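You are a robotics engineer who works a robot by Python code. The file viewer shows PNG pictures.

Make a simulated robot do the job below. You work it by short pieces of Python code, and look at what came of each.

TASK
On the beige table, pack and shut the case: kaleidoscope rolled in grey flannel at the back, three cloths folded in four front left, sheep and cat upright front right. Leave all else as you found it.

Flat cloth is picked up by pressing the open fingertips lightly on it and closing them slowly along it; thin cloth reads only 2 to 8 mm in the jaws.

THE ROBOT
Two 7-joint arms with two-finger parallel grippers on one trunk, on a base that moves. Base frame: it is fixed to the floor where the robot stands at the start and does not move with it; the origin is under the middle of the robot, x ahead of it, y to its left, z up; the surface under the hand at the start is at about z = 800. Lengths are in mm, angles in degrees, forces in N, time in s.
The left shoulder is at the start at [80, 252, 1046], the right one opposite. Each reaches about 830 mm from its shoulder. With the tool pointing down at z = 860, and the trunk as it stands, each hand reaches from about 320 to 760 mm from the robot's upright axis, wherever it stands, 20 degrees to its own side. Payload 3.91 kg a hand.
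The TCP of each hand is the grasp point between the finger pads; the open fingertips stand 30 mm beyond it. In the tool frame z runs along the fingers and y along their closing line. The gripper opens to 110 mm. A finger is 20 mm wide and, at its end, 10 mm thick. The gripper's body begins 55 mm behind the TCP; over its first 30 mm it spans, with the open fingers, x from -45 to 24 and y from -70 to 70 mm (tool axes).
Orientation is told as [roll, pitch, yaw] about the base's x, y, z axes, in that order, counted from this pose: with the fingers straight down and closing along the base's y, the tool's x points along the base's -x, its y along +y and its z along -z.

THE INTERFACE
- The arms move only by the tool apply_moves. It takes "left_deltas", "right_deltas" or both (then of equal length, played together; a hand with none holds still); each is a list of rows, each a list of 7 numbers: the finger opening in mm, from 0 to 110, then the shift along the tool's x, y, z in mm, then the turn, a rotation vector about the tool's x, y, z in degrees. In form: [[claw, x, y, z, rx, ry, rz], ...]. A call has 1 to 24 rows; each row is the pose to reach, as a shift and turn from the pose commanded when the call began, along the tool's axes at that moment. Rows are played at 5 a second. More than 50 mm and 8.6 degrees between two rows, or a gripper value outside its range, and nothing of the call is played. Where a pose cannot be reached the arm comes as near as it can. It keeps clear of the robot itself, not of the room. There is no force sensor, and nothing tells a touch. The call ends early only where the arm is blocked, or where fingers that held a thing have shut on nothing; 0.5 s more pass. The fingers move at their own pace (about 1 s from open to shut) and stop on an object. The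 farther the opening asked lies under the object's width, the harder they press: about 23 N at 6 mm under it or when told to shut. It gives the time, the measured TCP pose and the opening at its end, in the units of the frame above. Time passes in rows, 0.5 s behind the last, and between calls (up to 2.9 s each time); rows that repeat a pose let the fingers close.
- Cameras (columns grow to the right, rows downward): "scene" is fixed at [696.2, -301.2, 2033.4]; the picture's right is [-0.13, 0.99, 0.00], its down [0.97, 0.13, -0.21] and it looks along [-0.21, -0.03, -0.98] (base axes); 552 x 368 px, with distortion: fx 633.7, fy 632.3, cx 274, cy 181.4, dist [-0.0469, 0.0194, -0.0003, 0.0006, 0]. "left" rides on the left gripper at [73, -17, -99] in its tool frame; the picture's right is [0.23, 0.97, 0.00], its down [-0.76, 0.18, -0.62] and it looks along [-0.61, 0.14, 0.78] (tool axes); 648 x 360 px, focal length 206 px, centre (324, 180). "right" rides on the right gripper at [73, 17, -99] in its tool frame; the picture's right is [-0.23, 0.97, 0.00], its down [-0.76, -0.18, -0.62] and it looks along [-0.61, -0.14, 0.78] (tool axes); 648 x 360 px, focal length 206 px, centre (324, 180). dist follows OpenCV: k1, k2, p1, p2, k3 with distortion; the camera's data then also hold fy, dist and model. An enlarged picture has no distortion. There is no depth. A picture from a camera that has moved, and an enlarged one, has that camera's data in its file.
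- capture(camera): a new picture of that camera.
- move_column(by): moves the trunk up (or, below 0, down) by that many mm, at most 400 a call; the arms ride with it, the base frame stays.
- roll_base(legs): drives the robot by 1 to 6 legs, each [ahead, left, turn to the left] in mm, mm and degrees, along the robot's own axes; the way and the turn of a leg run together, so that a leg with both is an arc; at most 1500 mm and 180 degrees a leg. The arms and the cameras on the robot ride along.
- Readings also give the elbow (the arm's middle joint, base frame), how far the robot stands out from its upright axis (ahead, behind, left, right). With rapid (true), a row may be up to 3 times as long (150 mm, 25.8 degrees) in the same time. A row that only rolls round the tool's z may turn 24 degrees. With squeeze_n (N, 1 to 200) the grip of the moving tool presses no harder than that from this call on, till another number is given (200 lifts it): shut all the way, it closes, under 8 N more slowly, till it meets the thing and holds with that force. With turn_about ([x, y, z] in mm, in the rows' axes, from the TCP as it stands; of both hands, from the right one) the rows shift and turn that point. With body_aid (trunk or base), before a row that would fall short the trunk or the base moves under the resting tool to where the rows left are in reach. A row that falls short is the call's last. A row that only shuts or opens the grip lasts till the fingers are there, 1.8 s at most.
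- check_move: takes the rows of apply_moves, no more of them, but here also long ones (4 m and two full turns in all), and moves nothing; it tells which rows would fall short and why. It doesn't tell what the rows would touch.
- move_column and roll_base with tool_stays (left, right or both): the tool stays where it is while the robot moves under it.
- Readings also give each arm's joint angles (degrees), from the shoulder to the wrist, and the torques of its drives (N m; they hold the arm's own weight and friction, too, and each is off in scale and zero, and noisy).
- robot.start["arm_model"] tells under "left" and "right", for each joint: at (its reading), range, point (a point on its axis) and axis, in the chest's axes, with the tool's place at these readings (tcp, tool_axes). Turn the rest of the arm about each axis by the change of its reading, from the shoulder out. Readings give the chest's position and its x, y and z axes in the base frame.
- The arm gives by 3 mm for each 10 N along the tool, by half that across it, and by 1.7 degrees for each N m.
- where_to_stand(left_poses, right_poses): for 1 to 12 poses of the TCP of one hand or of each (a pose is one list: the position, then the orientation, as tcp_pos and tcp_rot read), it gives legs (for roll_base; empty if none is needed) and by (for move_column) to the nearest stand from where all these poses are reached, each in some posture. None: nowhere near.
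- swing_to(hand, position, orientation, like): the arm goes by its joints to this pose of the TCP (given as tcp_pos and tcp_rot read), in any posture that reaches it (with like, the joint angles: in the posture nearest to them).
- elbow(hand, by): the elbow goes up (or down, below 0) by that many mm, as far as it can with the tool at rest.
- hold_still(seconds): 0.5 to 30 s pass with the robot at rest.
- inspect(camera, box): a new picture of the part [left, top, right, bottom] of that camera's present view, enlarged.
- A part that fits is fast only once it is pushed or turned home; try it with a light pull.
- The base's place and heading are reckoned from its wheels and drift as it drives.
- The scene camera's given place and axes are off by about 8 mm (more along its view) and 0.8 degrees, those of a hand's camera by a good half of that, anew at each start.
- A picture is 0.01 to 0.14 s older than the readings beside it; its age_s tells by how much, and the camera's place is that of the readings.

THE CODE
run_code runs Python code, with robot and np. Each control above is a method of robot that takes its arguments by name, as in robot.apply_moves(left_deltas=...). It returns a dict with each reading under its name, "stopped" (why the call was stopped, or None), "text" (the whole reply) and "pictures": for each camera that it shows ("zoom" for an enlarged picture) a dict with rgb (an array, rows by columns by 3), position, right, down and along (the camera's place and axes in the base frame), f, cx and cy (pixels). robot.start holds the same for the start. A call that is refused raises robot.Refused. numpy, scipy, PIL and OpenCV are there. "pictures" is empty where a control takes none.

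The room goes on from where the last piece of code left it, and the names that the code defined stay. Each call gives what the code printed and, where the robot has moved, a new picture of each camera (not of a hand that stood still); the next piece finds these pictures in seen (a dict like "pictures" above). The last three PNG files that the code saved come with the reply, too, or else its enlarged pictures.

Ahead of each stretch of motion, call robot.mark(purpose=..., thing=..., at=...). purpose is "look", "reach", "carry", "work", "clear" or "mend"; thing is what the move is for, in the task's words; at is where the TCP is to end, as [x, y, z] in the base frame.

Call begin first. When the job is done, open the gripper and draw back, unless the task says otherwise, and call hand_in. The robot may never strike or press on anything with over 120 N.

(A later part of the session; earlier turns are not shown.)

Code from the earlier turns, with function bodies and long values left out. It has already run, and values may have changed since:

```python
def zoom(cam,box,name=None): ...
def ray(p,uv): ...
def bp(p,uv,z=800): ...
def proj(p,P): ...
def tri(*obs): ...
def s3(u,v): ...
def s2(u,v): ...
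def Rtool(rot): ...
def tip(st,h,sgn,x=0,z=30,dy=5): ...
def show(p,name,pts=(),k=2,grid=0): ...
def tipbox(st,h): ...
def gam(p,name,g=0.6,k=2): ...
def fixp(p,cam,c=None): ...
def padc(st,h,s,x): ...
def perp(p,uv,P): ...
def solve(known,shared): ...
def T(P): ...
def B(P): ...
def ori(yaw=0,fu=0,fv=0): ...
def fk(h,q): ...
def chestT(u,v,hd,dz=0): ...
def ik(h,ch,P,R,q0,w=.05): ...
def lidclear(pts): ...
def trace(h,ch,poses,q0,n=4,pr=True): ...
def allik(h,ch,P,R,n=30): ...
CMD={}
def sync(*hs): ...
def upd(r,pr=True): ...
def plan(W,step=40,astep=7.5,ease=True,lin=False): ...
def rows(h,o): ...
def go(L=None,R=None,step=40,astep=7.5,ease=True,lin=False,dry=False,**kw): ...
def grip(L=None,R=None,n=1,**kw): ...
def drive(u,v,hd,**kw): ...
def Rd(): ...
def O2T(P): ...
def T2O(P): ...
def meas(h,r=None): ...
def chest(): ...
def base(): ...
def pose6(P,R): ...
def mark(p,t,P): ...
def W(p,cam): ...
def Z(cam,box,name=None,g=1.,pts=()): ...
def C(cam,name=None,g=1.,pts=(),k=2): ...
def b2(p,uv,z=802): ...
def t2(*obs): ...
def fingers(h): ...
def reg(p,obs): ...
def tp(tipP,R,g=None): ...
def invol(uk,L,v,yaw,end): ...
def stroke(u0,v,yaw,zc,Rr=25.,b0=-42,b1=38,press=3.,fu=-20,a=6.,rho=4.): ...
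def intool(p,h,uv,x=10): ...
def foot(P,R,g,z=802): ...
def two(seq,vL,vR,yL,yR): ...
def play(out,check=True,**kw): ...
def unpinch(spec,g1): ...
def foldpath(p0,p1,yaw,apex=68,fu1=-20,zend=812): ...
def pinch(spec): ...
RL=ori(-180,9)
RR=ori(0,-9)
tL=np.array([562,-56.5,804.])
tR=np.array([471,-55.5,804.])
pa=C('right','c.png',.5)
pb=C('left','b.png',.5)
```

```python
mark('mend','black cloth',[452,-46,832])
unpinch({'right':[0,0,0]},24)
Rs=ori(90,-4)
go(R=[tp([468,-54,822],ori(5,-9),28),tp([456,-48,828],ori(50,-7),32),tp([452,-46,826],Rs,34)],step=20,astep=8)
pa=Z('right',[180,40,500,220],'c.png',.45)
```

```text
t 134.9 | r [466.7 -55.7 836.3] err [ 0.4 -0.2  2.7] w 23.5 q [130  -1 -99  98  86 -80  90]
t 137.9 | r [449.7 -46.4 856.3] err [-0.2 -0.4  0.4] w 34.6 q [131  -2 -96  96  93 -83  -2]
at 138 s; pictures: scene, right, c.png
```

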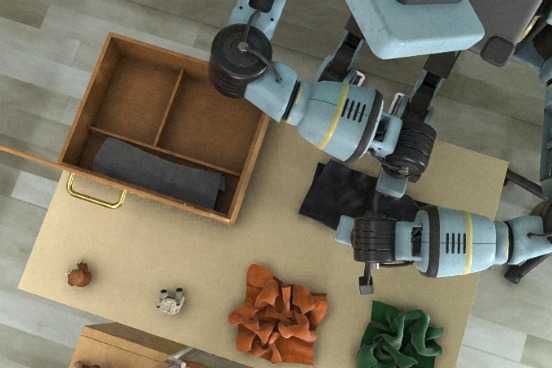

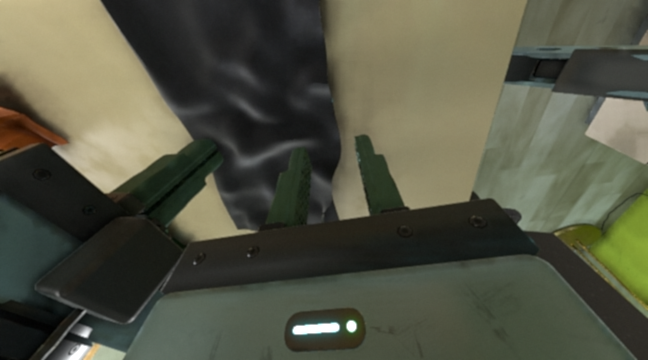

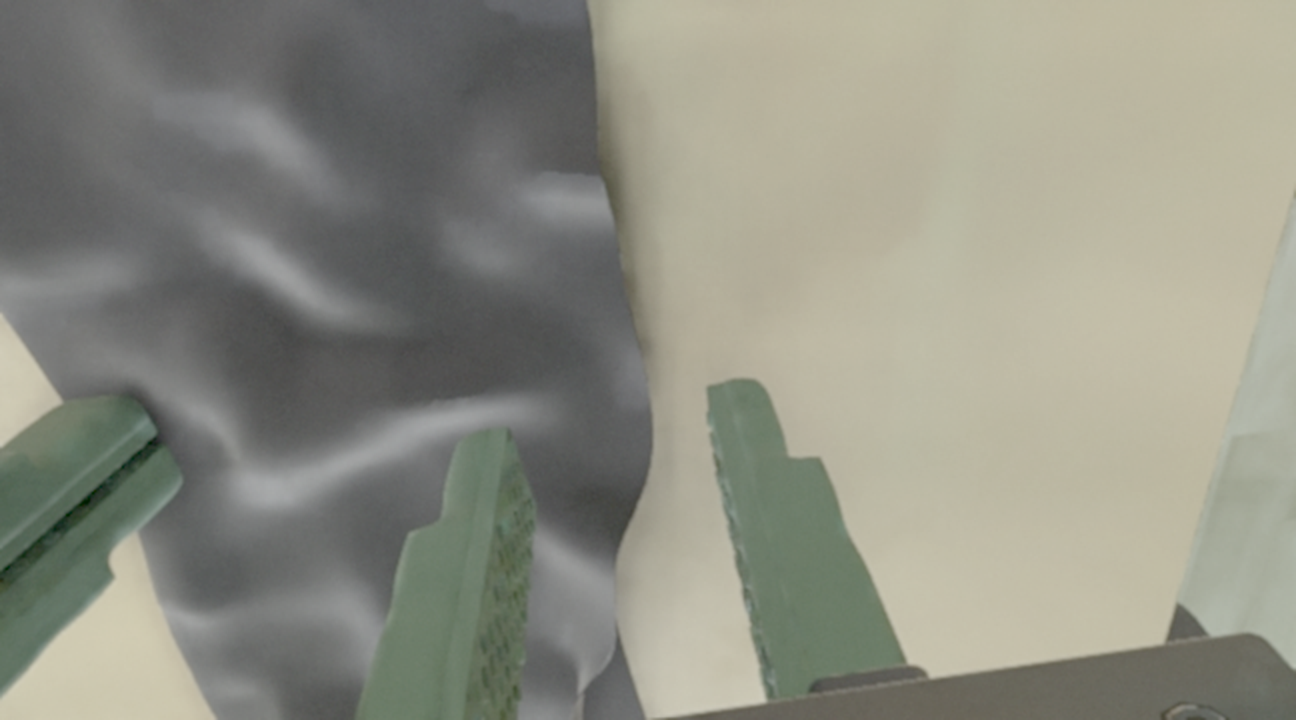

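```python
print([b2(pa,uv,805) for uv in [(630,290),(650,400),(645,480),(618,560),(620,628),(645,715)]])
tR=np.array([456.5,-46,802.])
go(R=[tp(tR+[0,0,7],Rs,32),tp(tR,Rs)],step=[12,6])
pinch({'right':[15,0,.5]})
pa=Z('right',[230,80,430,200],'c.png',.45)
```

```text
[array([445. , -67.1, 805. ]), array([445.3, -43.9, 805. ]), array([449.7, -24.9, 805. ]), array([459.9,  -3.8, 805. ]), array([463.8,  18.1, 805. ]), array([463.4,  51.9, 805. ])]
t 138.8 | r [454.2 -46.5 834.8] err [-0.2 -0.5  2.9] w 31.6 q [129  -3 -98  95  91 -82  -2]
t 140.4 | r [469.1 -46.4 834.6] err [-0.3 -0.4  2.2] w 2.4 q [128  -3 -98  92  90 -82  -5]
at 140 s; pictures: scene, right, c.png
```

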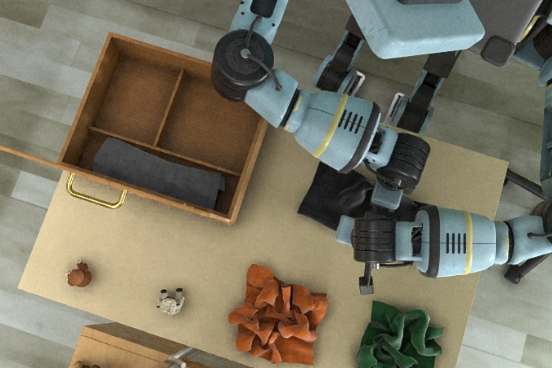

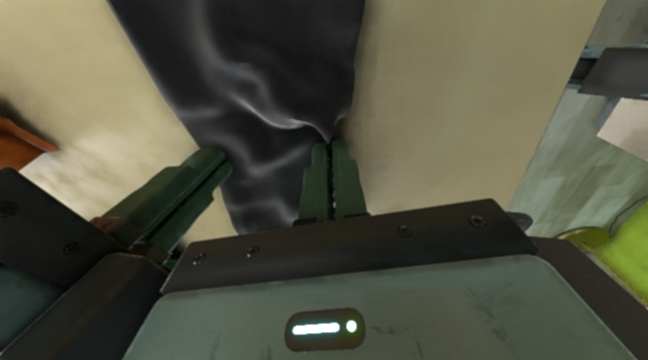

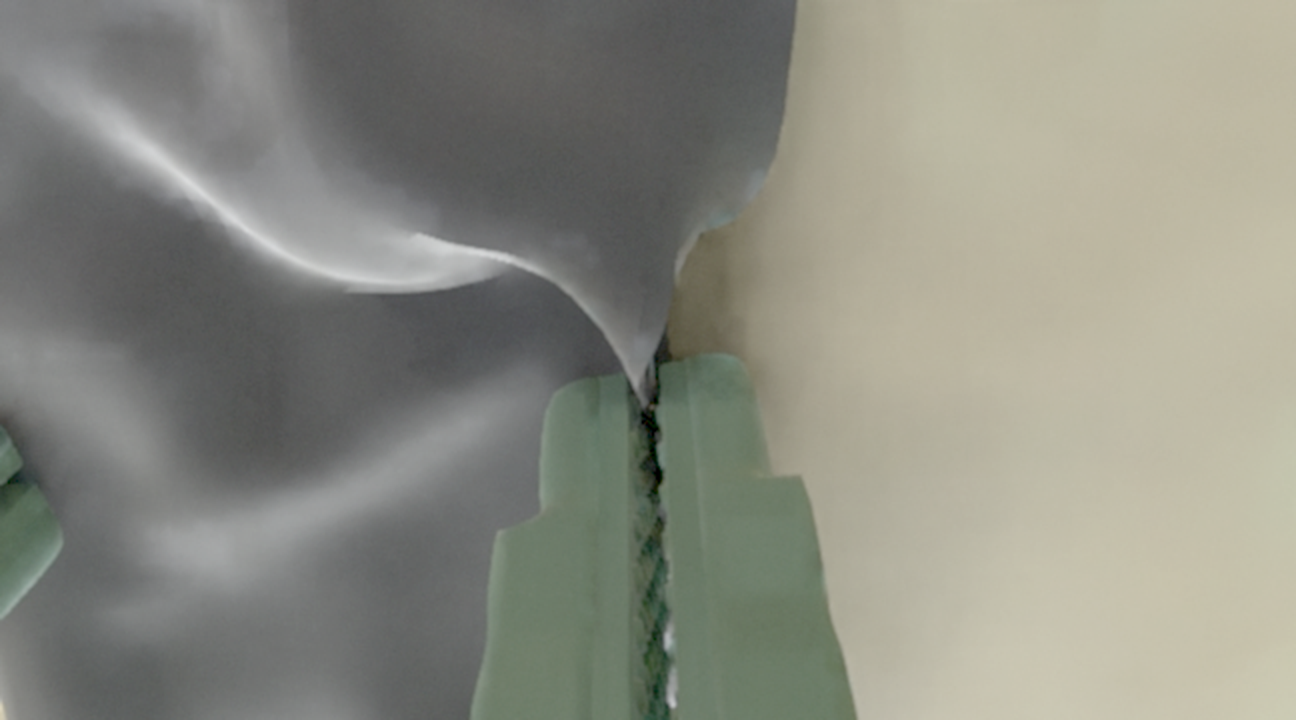

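```python
mark('work','black cloth',[469,-46,885])
go(L=[tp([562,-56.5,850],RL)],R=[tp([471,-46,850],Rs)],step=14)
pa=Z('right',[180,0,500,200],'c.png',.45); pb=Z('left',[140,40,500,220],'b.png',.45)
kS=Z('scene',[290,140,460,270],'a.png',.5)
```

```text
t 141.8 | l [566.6 -56.6 879.8] err [-0.1 -0.1  0.2] w 0.0 q [ 125   27  -88   90  100  -96 -106] | r [468.4 -46.1 880.5] err [-0.6 -0.1  0.6] w 2.4 q [132  -3 -94  92  95 -85  -6]
at 142 s; pictures: scene, right, left, c.png, b.png, a.png
```

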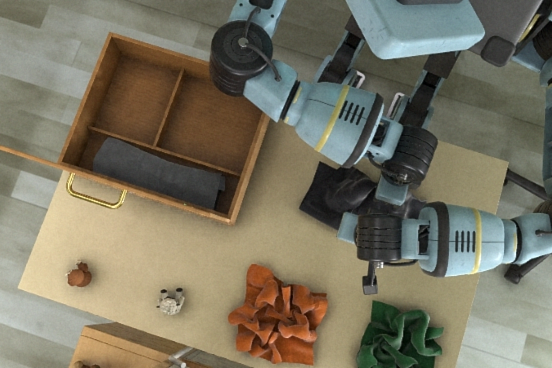

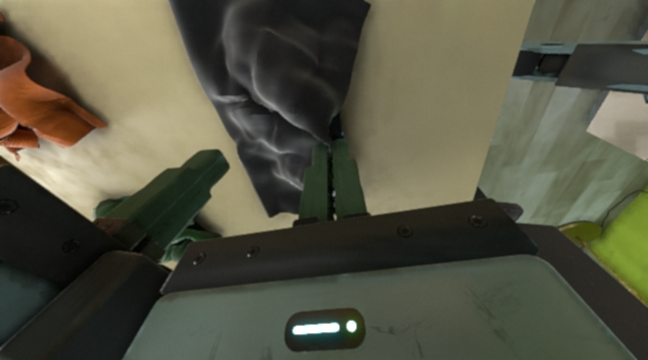

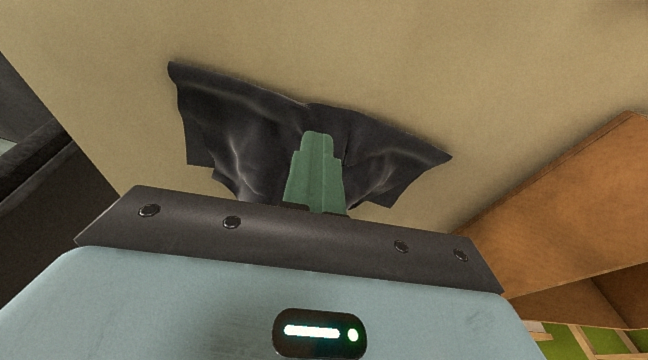

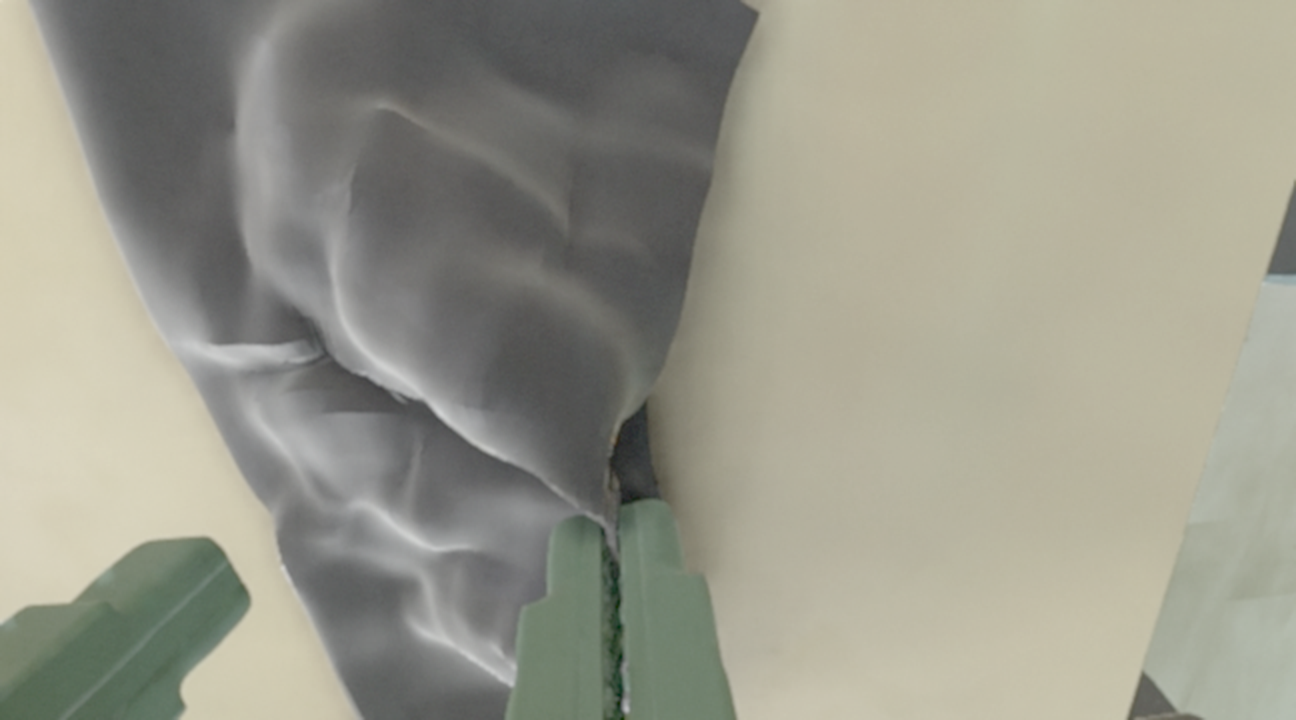

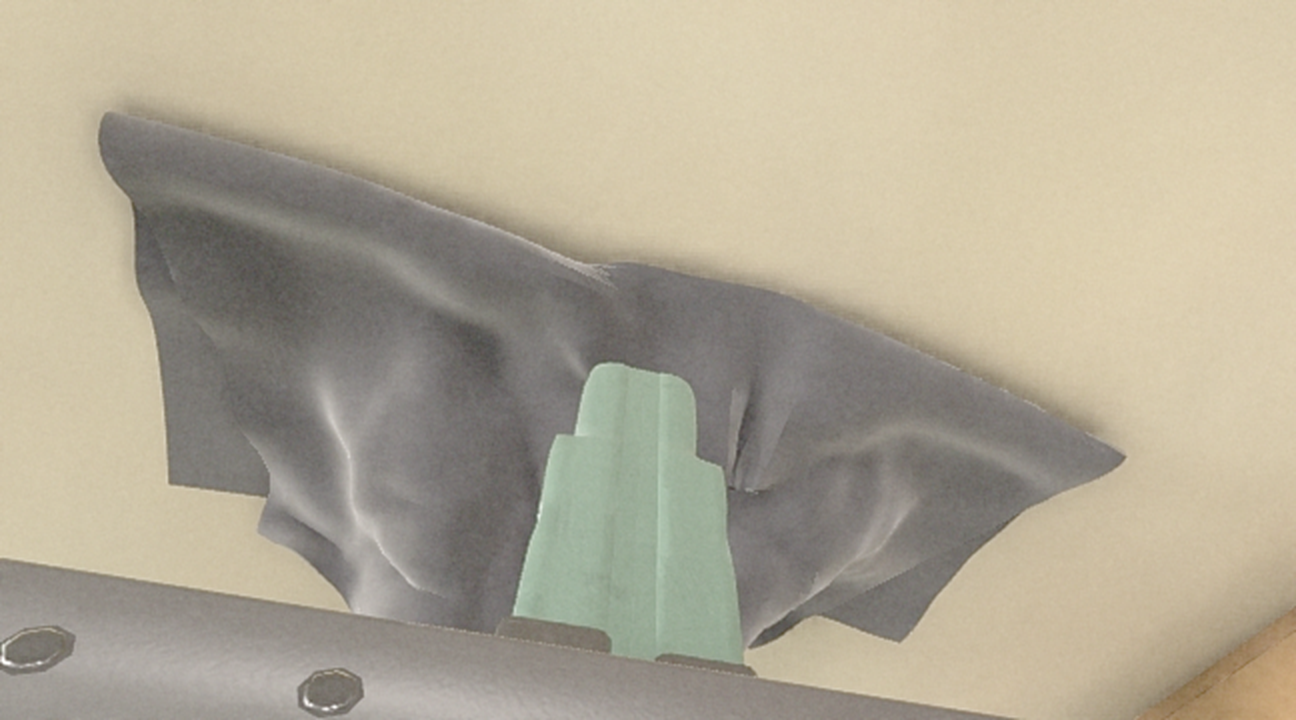

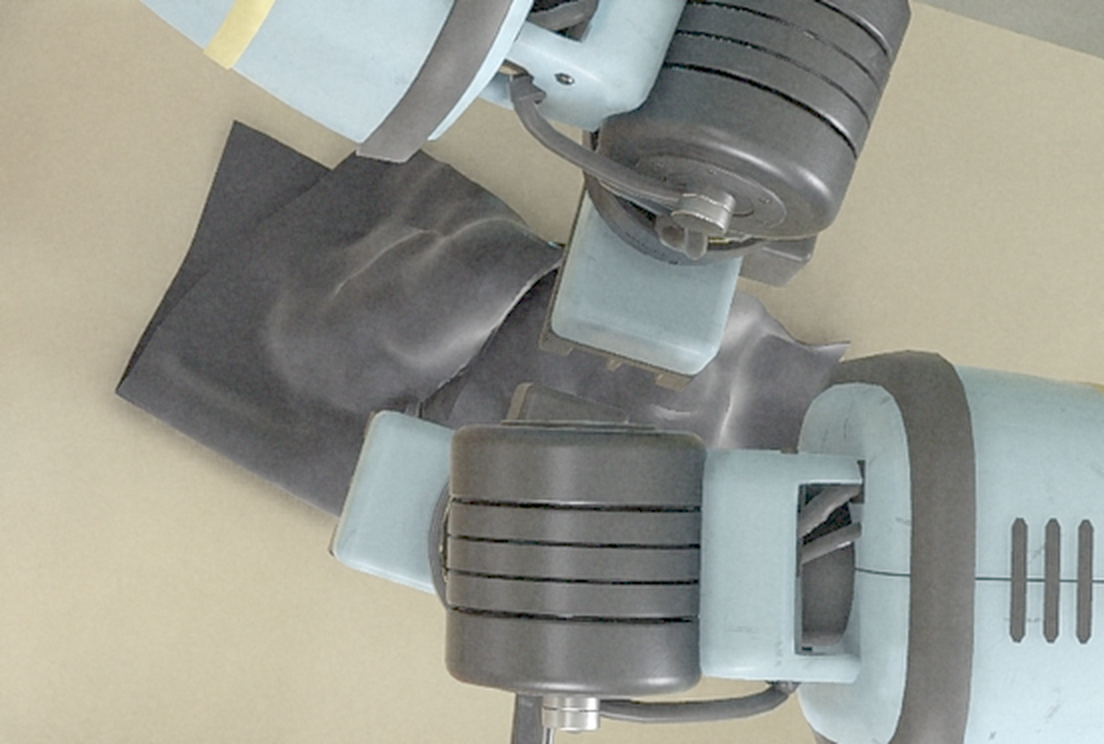

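```python
cL=b2(pb,(105,113),806); cR=b2(pb,(1126,456),806); print(cL,cR,b2(kS,(117,392),806))
mark('mend','black cloth',[555,-170,860])
go(R=[tp([458,-46,810],Rs)],step=16)
grip(R=24)
go(L=[tp([570,-20,845],ori(-150,6),24),tp([580,45,832],ori(-85,4),24)],R=[tp([455,-70,845],ori(90,-2),24),tp([552,-170,832],ori(85,4),24)],step=30,astep=8)
pb=Z('left',[140,40,460,220],'b.png',.45);pa=Z('right',[220,40,540,220],'c.png',.45)
kS=Z('scene',[280,130,470,280],'a.png',.5)
```

```text
[575.5  58.4 806. ] [ 548.7 -193.9  806. ] [ 551.4 -187.   806. ]
t 143.3 | r [455.6 -46.  840. ] err [-0.3 -0.   0.1] w 2.4 q [130  -3 -98  95  91 -81  -2]
t 143.8 | r [455.6 -46.1 840.1] err [-0.3 -0.1  0.2] w 24.3 q [130  -3 -98  95  91 -81  -3]
t 146.9 | l [581.9  45.4 861.8] err [-0.2  0.4 -0.1] w 24.0 q [128  43 -94 100  97 -90 -18] | r [ 554.  -170.6  862.2] err [-0.1 -0.6  0.3] w 24.3 q [129  10 -95  80  99 -89 -26]
at 147 s; pictures: scene, right, left, b.png, c.png, a.png
```

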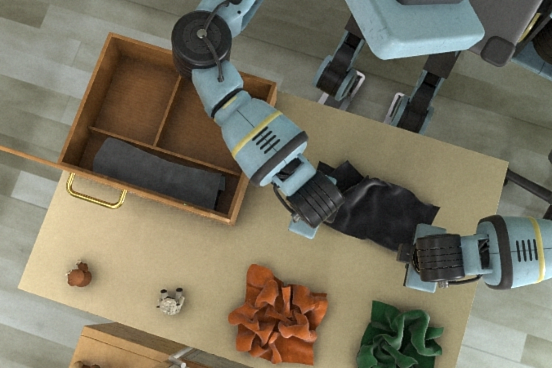

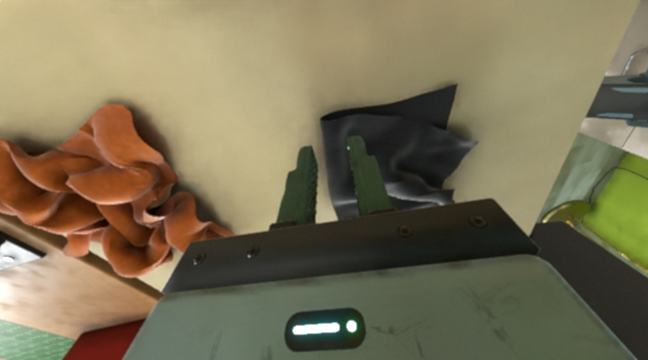

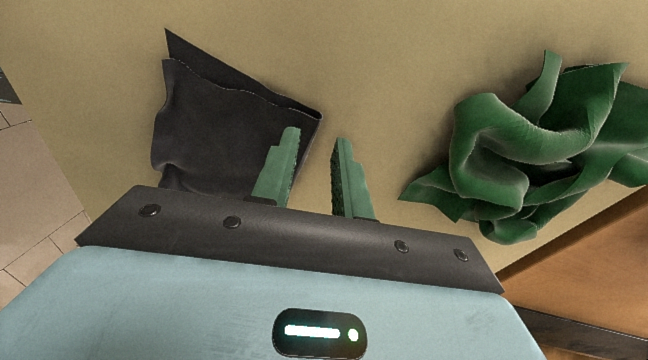

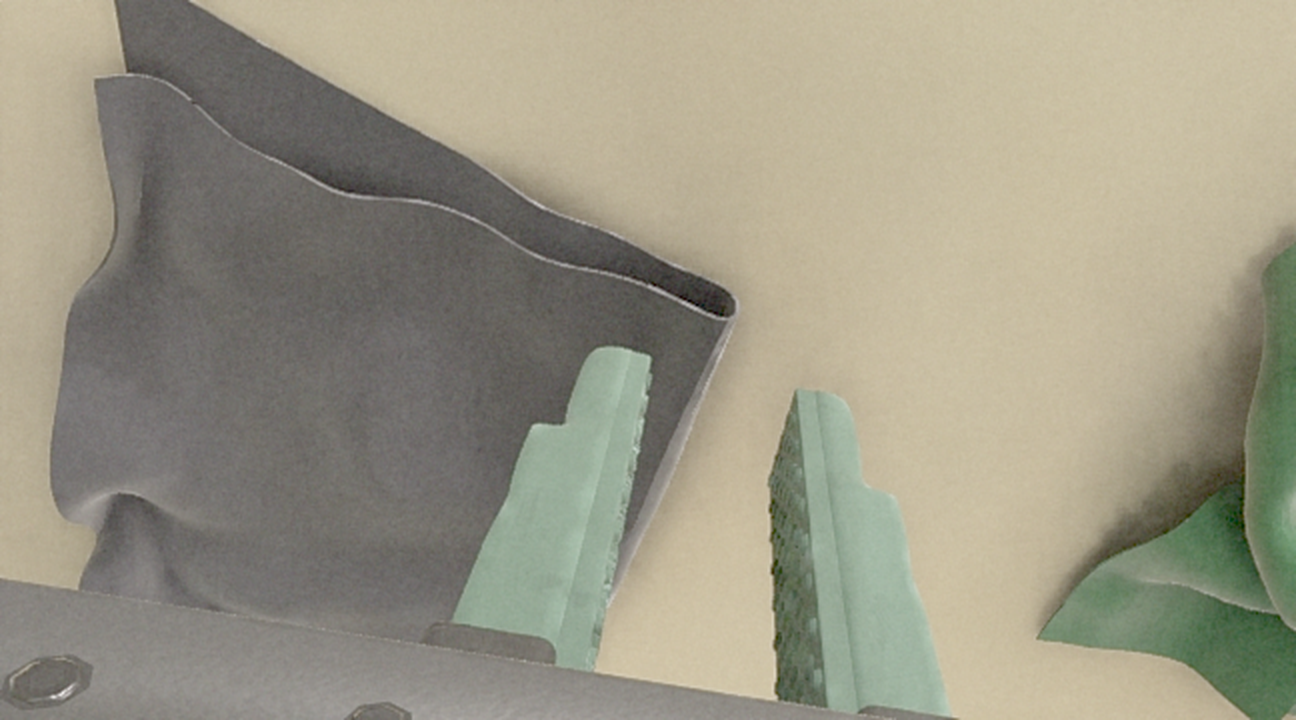

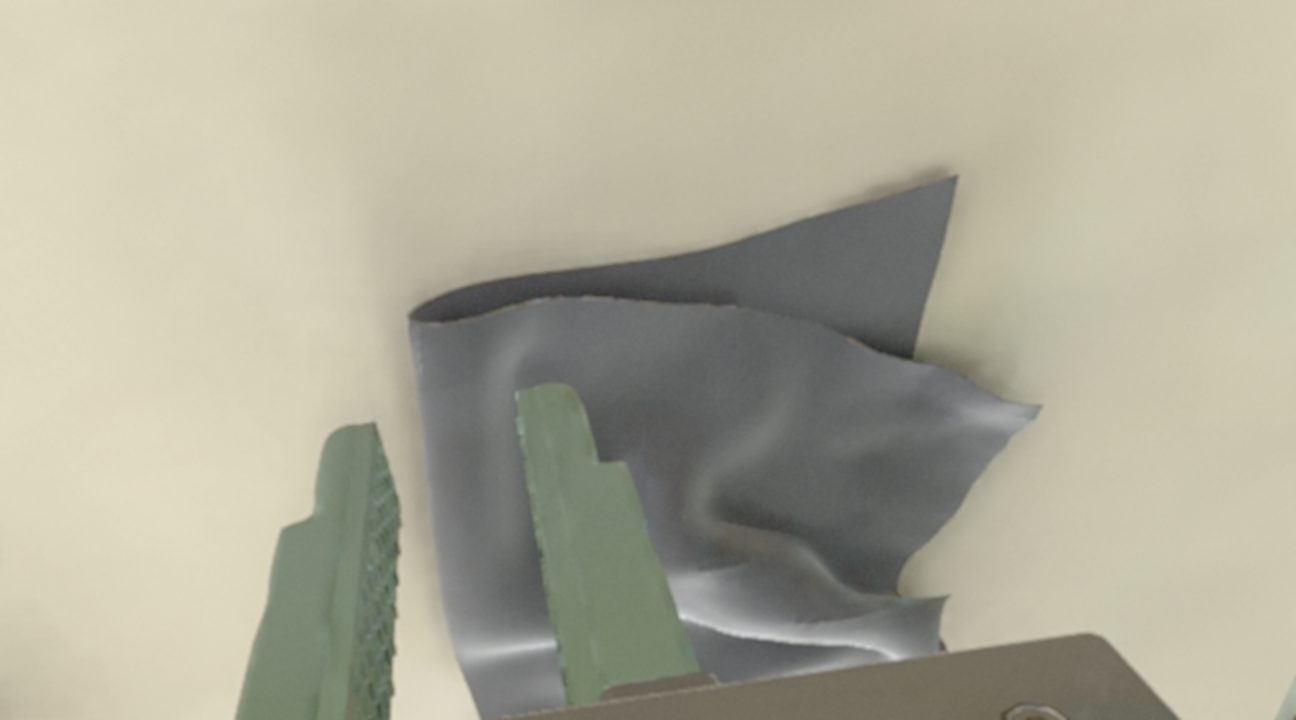

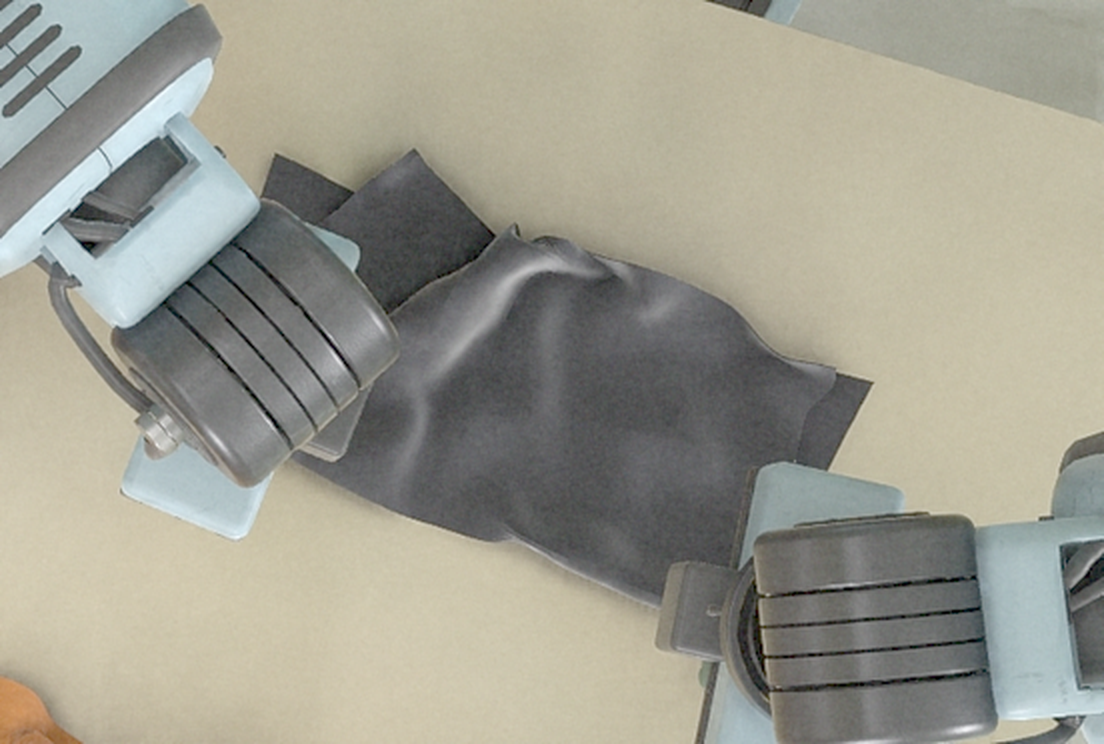

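```python
def plen(p,uvs,z=805):
    P=np.array([b2(p,uv,z) for uv in uvs]); return np.linalg.norm(np.diff(P,axis=0),axis=1).sum()
pbf=C('left')
cL=b2(pb,(737,305),805); cR=b2(pa,(410,316),805); print(cL,b2(pb,(620,590),805),cR,b2(pa,(445,620),805))
print('L bottom',np.linalg.norm(cL-b2(pbf,(330,56),802)),'top',plen(pb,[(737,310),(640,282),(550,260),(430,202),(345,192),(240,145),(160,80),(95,79)],807))
print('R bottom',plen(pa,[(410,316),(470,287),(700,251),(958,176)],803),'top',plen(pa,[(410,318),(470,318),(550,297),(740,305),(850,340),(940,368),(1042,406)],807))
```

```text
[578.8  56.1 805. ] [573.3 -22.9 805. ] [ 553.1 -186.9  805. ] [ 569.7 -107.9  805. ]
L bottom 117.43990701104634 top 120.22426717480319
R bottom 107.77280750927295 top 144.91219714559267
at 147 s; pictures: none, as the robot has not moved
```

```python
def straddle(c,din,side,yaw,gap=24,out=5,inset=11):
    """c: crease end; din: unit vector from the crease into the cloth; side: unit vector along the crease, inward"""
    din=np.array(din,float); p=np.array(c,float)+np.array(side)*inset+din*(gap/2-out); p[2]=802.2
    return p,ori(yaw,-4*din[0],-4*din[1]),din*(gap/2-1)
def uvec(a): return np.array([np.cos(np.radians(a)),np.sin(np.radians(a)),0])
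pL,RL_,sL=straddle(cL,uvec(176),uvec(-94),-94,gap=22)
pR,RR_,sR=straddle(cR,uvec(168),uvec(78),78,gap=24)
go(L=[tp(pL+[0,0,8],RL_,22),tp(pL,RL_)],R=[tp(pR+[0,0,8],RR_,24),tp(pR,RR_)],step=[12,6])
pinch({'left':sL,'right':sR})
d=np.linalg.norm(CMD['left'][0]-CMD['right'][0]); print(d)
mark('mend','black cloth',[600,-172,975])
go(L=[tp([575,50,860],ori(-92,2)),tp([610,58,948],ori(-90))],R=[tp([560,-174,860],ori(84,2)),tp([605,-172,948],ori(90))],step=26)
kS=Z('scene',[280,180,480,320],'a.png',.55)
pb=Z('left',[220,50,420,170],'b.png',.5);pa=Z('right',[230,50,430,170],'c.png',.5)
```

```text
t 148.3 | l [573.8  45.  833.4] err [-0.3 -0.4  1.3] w 20.8 q [125  44 -94 102  94 -88 -25] | r [ 550.7 -175.7  834.6] err [ 0.2 -0.6  2.5] w 24.6 q [126  11 -96  82  97 -86 -18]
t 149.6 | l [564.3  45.5 833.4] err [ 0.1 -0.6  1.3] w 2.4 q [126  44 -96 104  94 -87 -24] | r [ 540.  -172.6  834.5] err [0.2 0.2 2.4] w 2.2 q [127  12 -97  84  97 -85 -16]
220.27737070213917
t 151.7 | l [609.7  57.8 978.3] err [-0.3 -0.2  0.3] w 2.4 q [ 137   42  -88   93  101 -100  -28] | r [ 604.7 -172.4  978. ] err [-0.3 -0.4  0. ] w 2.2 q [137   3 -90  62 102 -98 -41]
at 153 s; pictures: scene, right, left, a.png, b.png, c.png
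```

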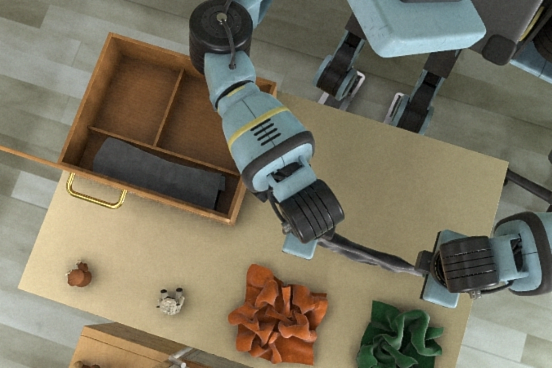

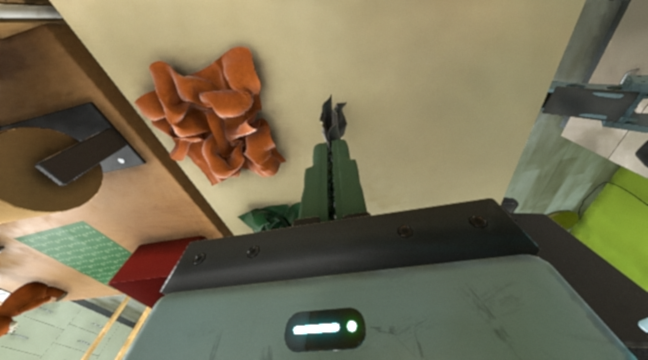

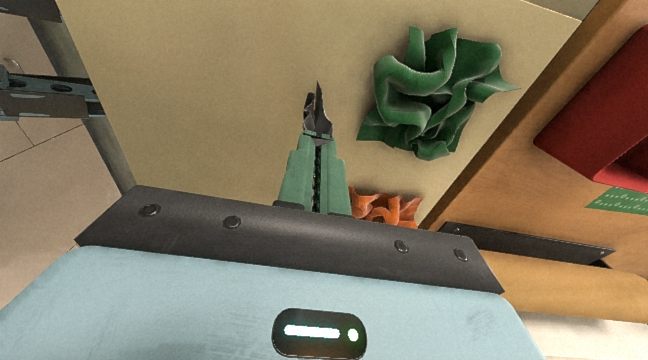

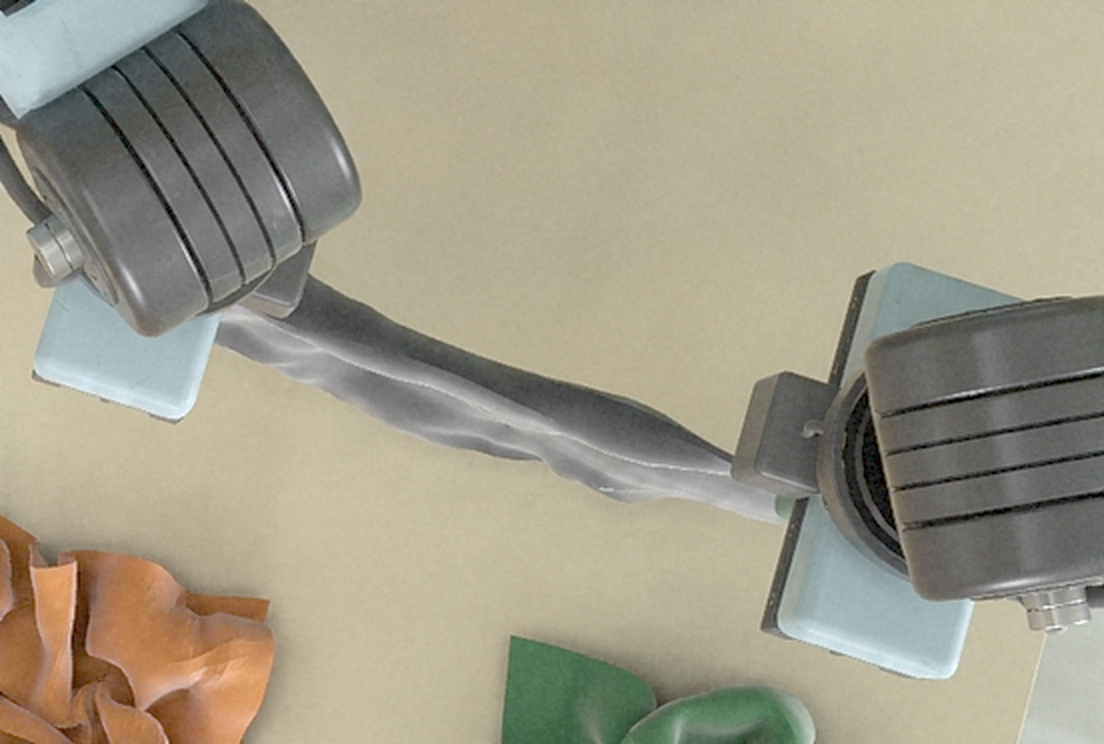

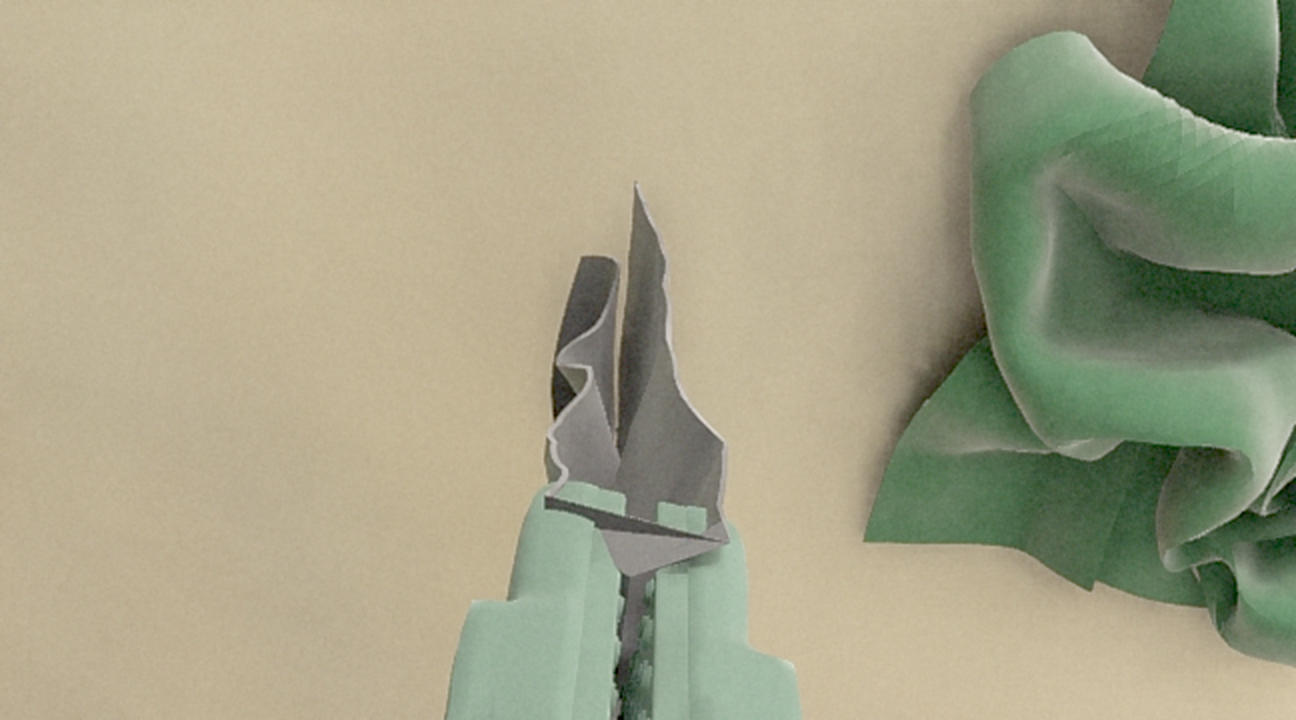

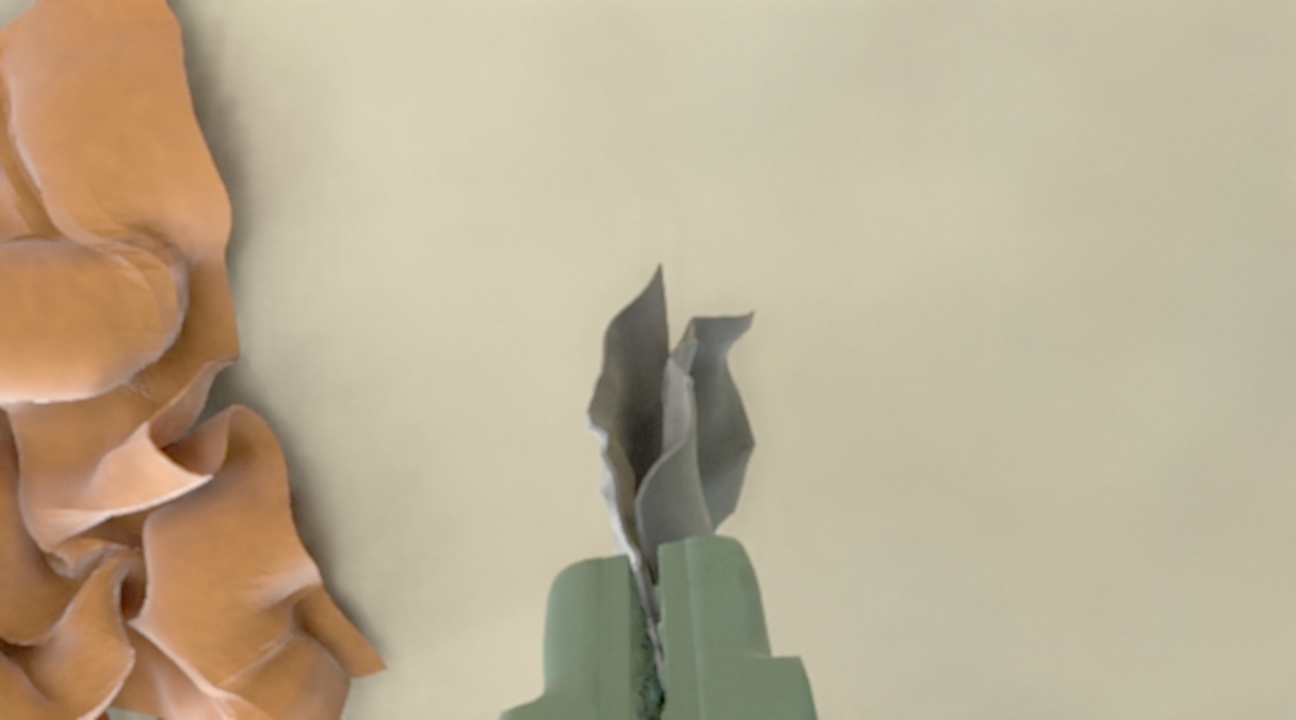

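```python
seq=[(618,925,0),(610,900,0),(560,850,-2),(500,818,-5),(458,809,-8)]
pl,pr_=two(seq,58,-172,-90,90)
mark('mend','black cloth',pr_[-1][0])
go(L=pl,R=pr_,step=20)
mark('clear','black cloth',[450,-172,885])
grip(L=24,R=24)
go(L=[tp([449,59,822],ori(-90,-6)),tp([500,75,865],ori(-110))],R=[tp([449,-173,822],ori(90,-6)),tp([430,-180,862],ori(90,-4))],step=20)
kS=Z('scene',[280,130,480,280],'a.png',.5)
pb=Z('left',[160,40,480,220],'b.png',.45);pa=Z('right',[130,40,450,220],'c.png',.45)
```

```text
t 155.9 | l [453.8  57.8 838.8] err [-0.  -0.2  0.1] w 2.4 q [127  53 -96 136  81 -87   4] | r [ 453.8 -171.9  838.7] err [ 0.   0.1 -0. ] w 2.2 q [130  19 -99 114  85 -81  -5]
t 156.6 | l [453.7  57.7 838.8] err [-0.1 -0.3  0.1] w 24.3 q [127  53 -96 137  81 -86   4] | r [ 453.7 -172.3  838.7] err [-0.1 -0.3 -0. ] w 24.0 q [130  19 -99 114  85 -81  -4]
t 158.3 | l [500.4  74.4 895.2] err [ 0.4 -0.6  0.2] w 24.3 q [132  54 -92 123  96 -91 -31] | r [ 427.8 -180.8  891.7] err [-0.1 -0.8 -0.2] w 24.0 q [134  21 -94 117  95 -85  -5]
at 158 s; pictures: scene, right, left, a.png, b.png, c.png
```

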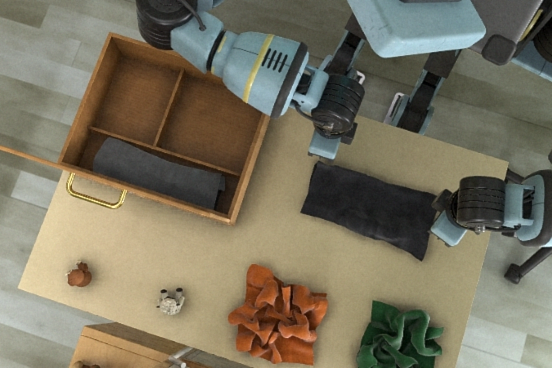

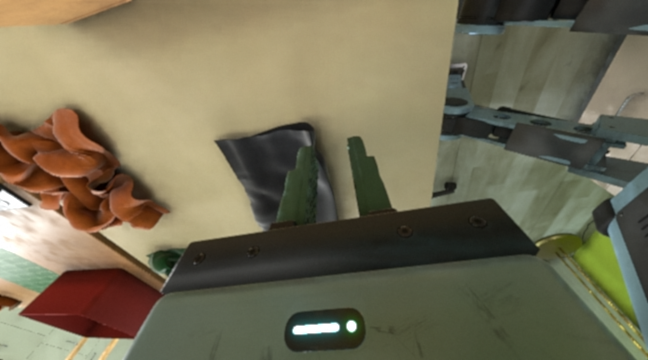

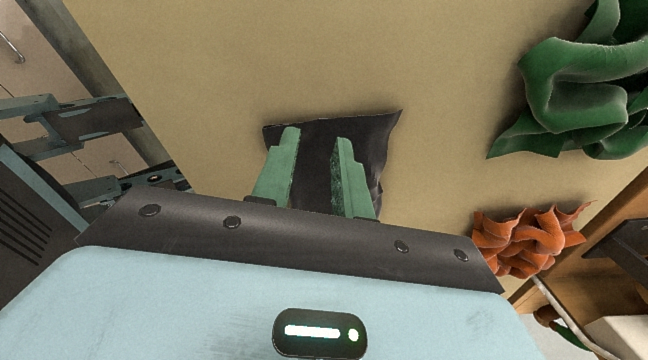

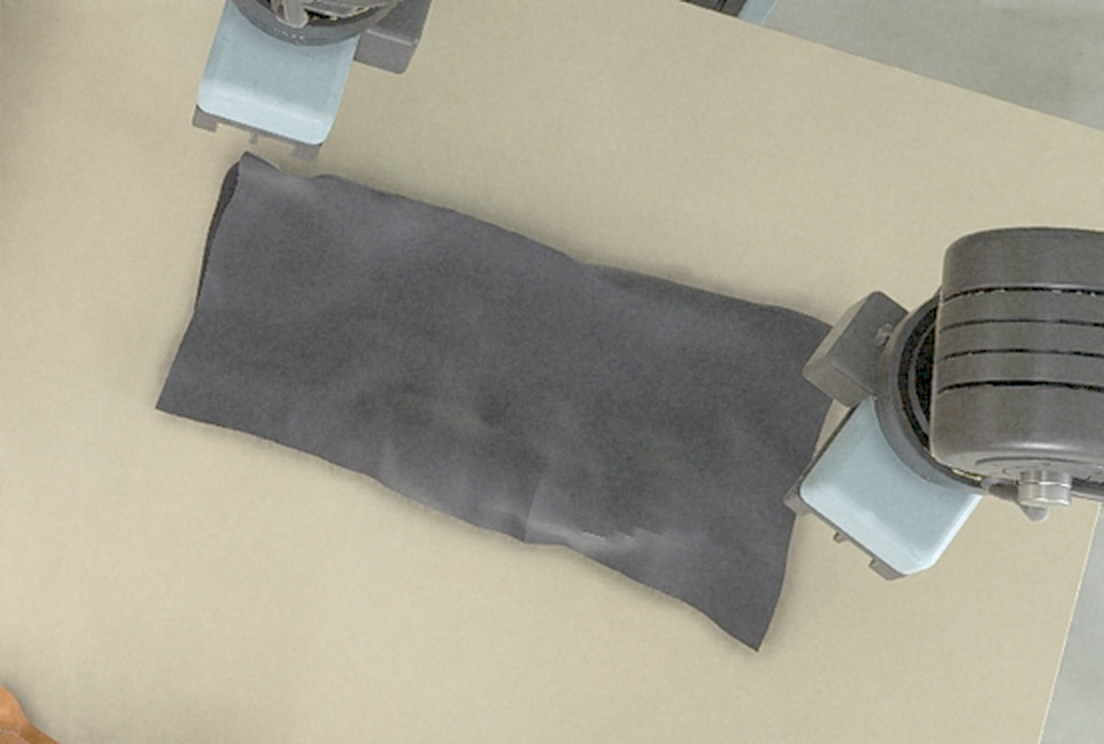

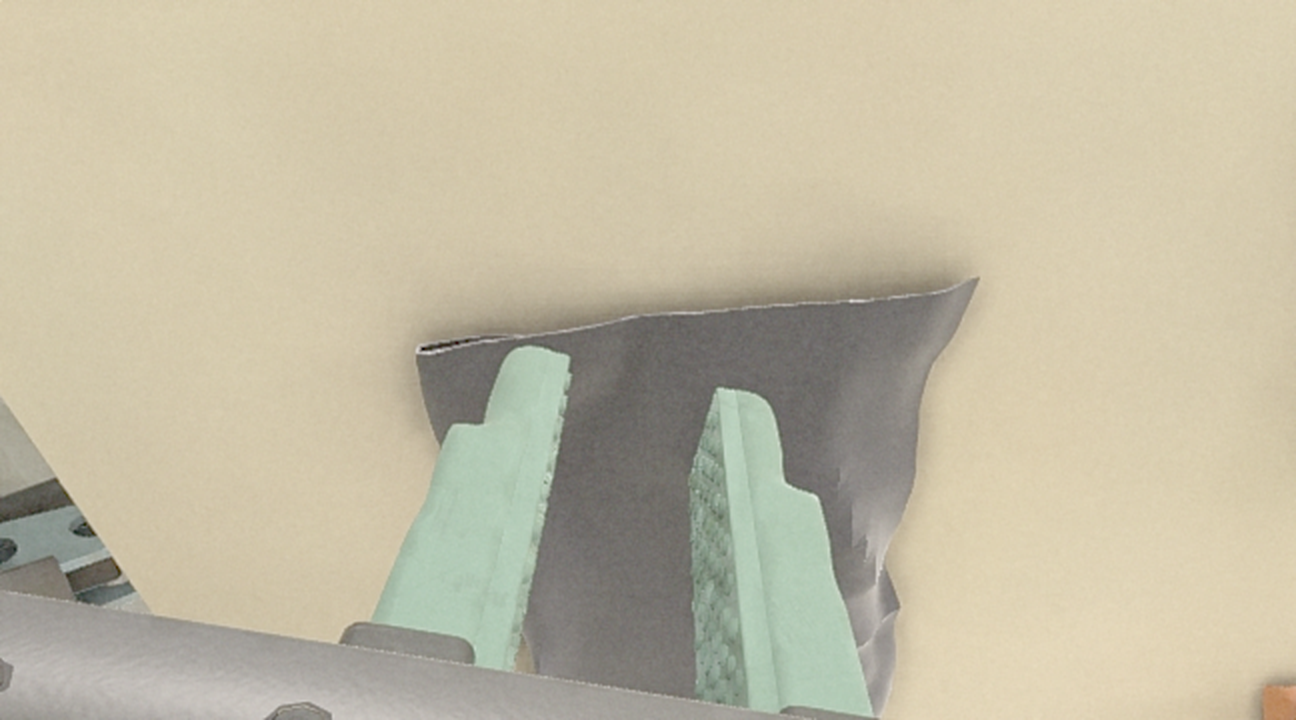

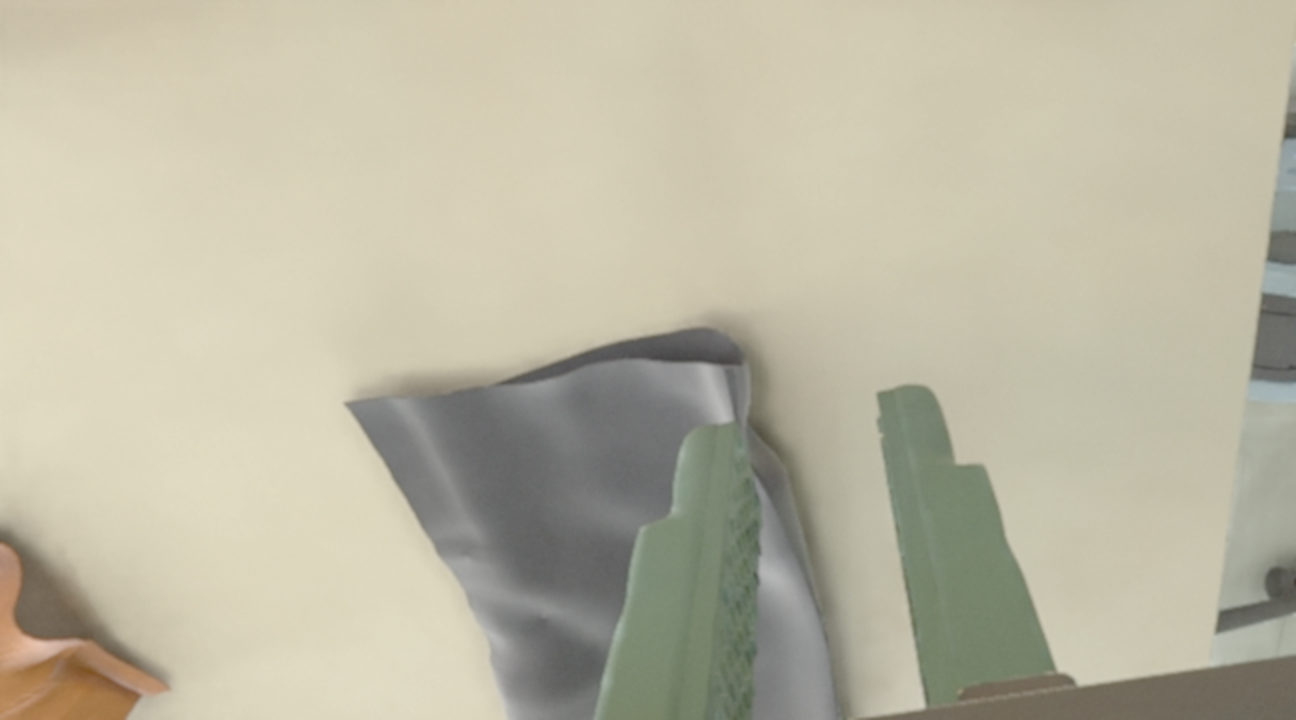

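```python
print('crease',[b2(kS,uv,806) for uv in [(246,153),(330,176),(470,217),(540,245),(600,268),(826,325)]],b2(pb,(417,350),805))
print('edge',[b2(kS,uv,804) for uv in [(156,408),(380,483),(470,522),(527,543),(700,608),(758,652)]])
mark('reach','black cloth',[455,-55,833])
go(L=[([570,40,895],ori(-145,5),50),tp([585,-55,835],ori(-180,8),56)],R=[([435,-140,885],ori(45,-4),50),tp([450,-55,830],ori(0,-3),56)],step=30,astep=8)
pb=Z('left',[120,50,520,230],'b.png',.4);pa=Z('right',[150,50,550,230],'c.png',.4)
```

```text
crease [array([ 447.6, -179.5,  806. ]), array([ 446.2, -144.5,  806. ]), array([444.8, -86. , 806. ]), array([447.1, -56. , 806. ]), array([448.6, -30.5, 806. ]), array([442.9,  61.6, 806. ])] [444.3  67.  805. ]
edge [array([ 557.6, -182.5,  804. ]), array([558.6, -89. , 804. ]), array([562.4, -50.7, 804. ]), array([563.3, -27. , 804. ]), array([566.7,  44.9, 804. ]), array([576.2,  71.1, 804. ])]
t 161.4 | l [589.4 -55.6 864.2] err [ 0.2 -0.6 -0.5] w 56.4 q [ 124   26  -89   85   98  -94 -110] | r [448.  -54.6 860.4] err [-0.5  0.4  0.4] w 56.2 q [133  -1 -98  97  96 -81  88]
at 161 s; pictures: scene, right, left, b.png, c.png
```

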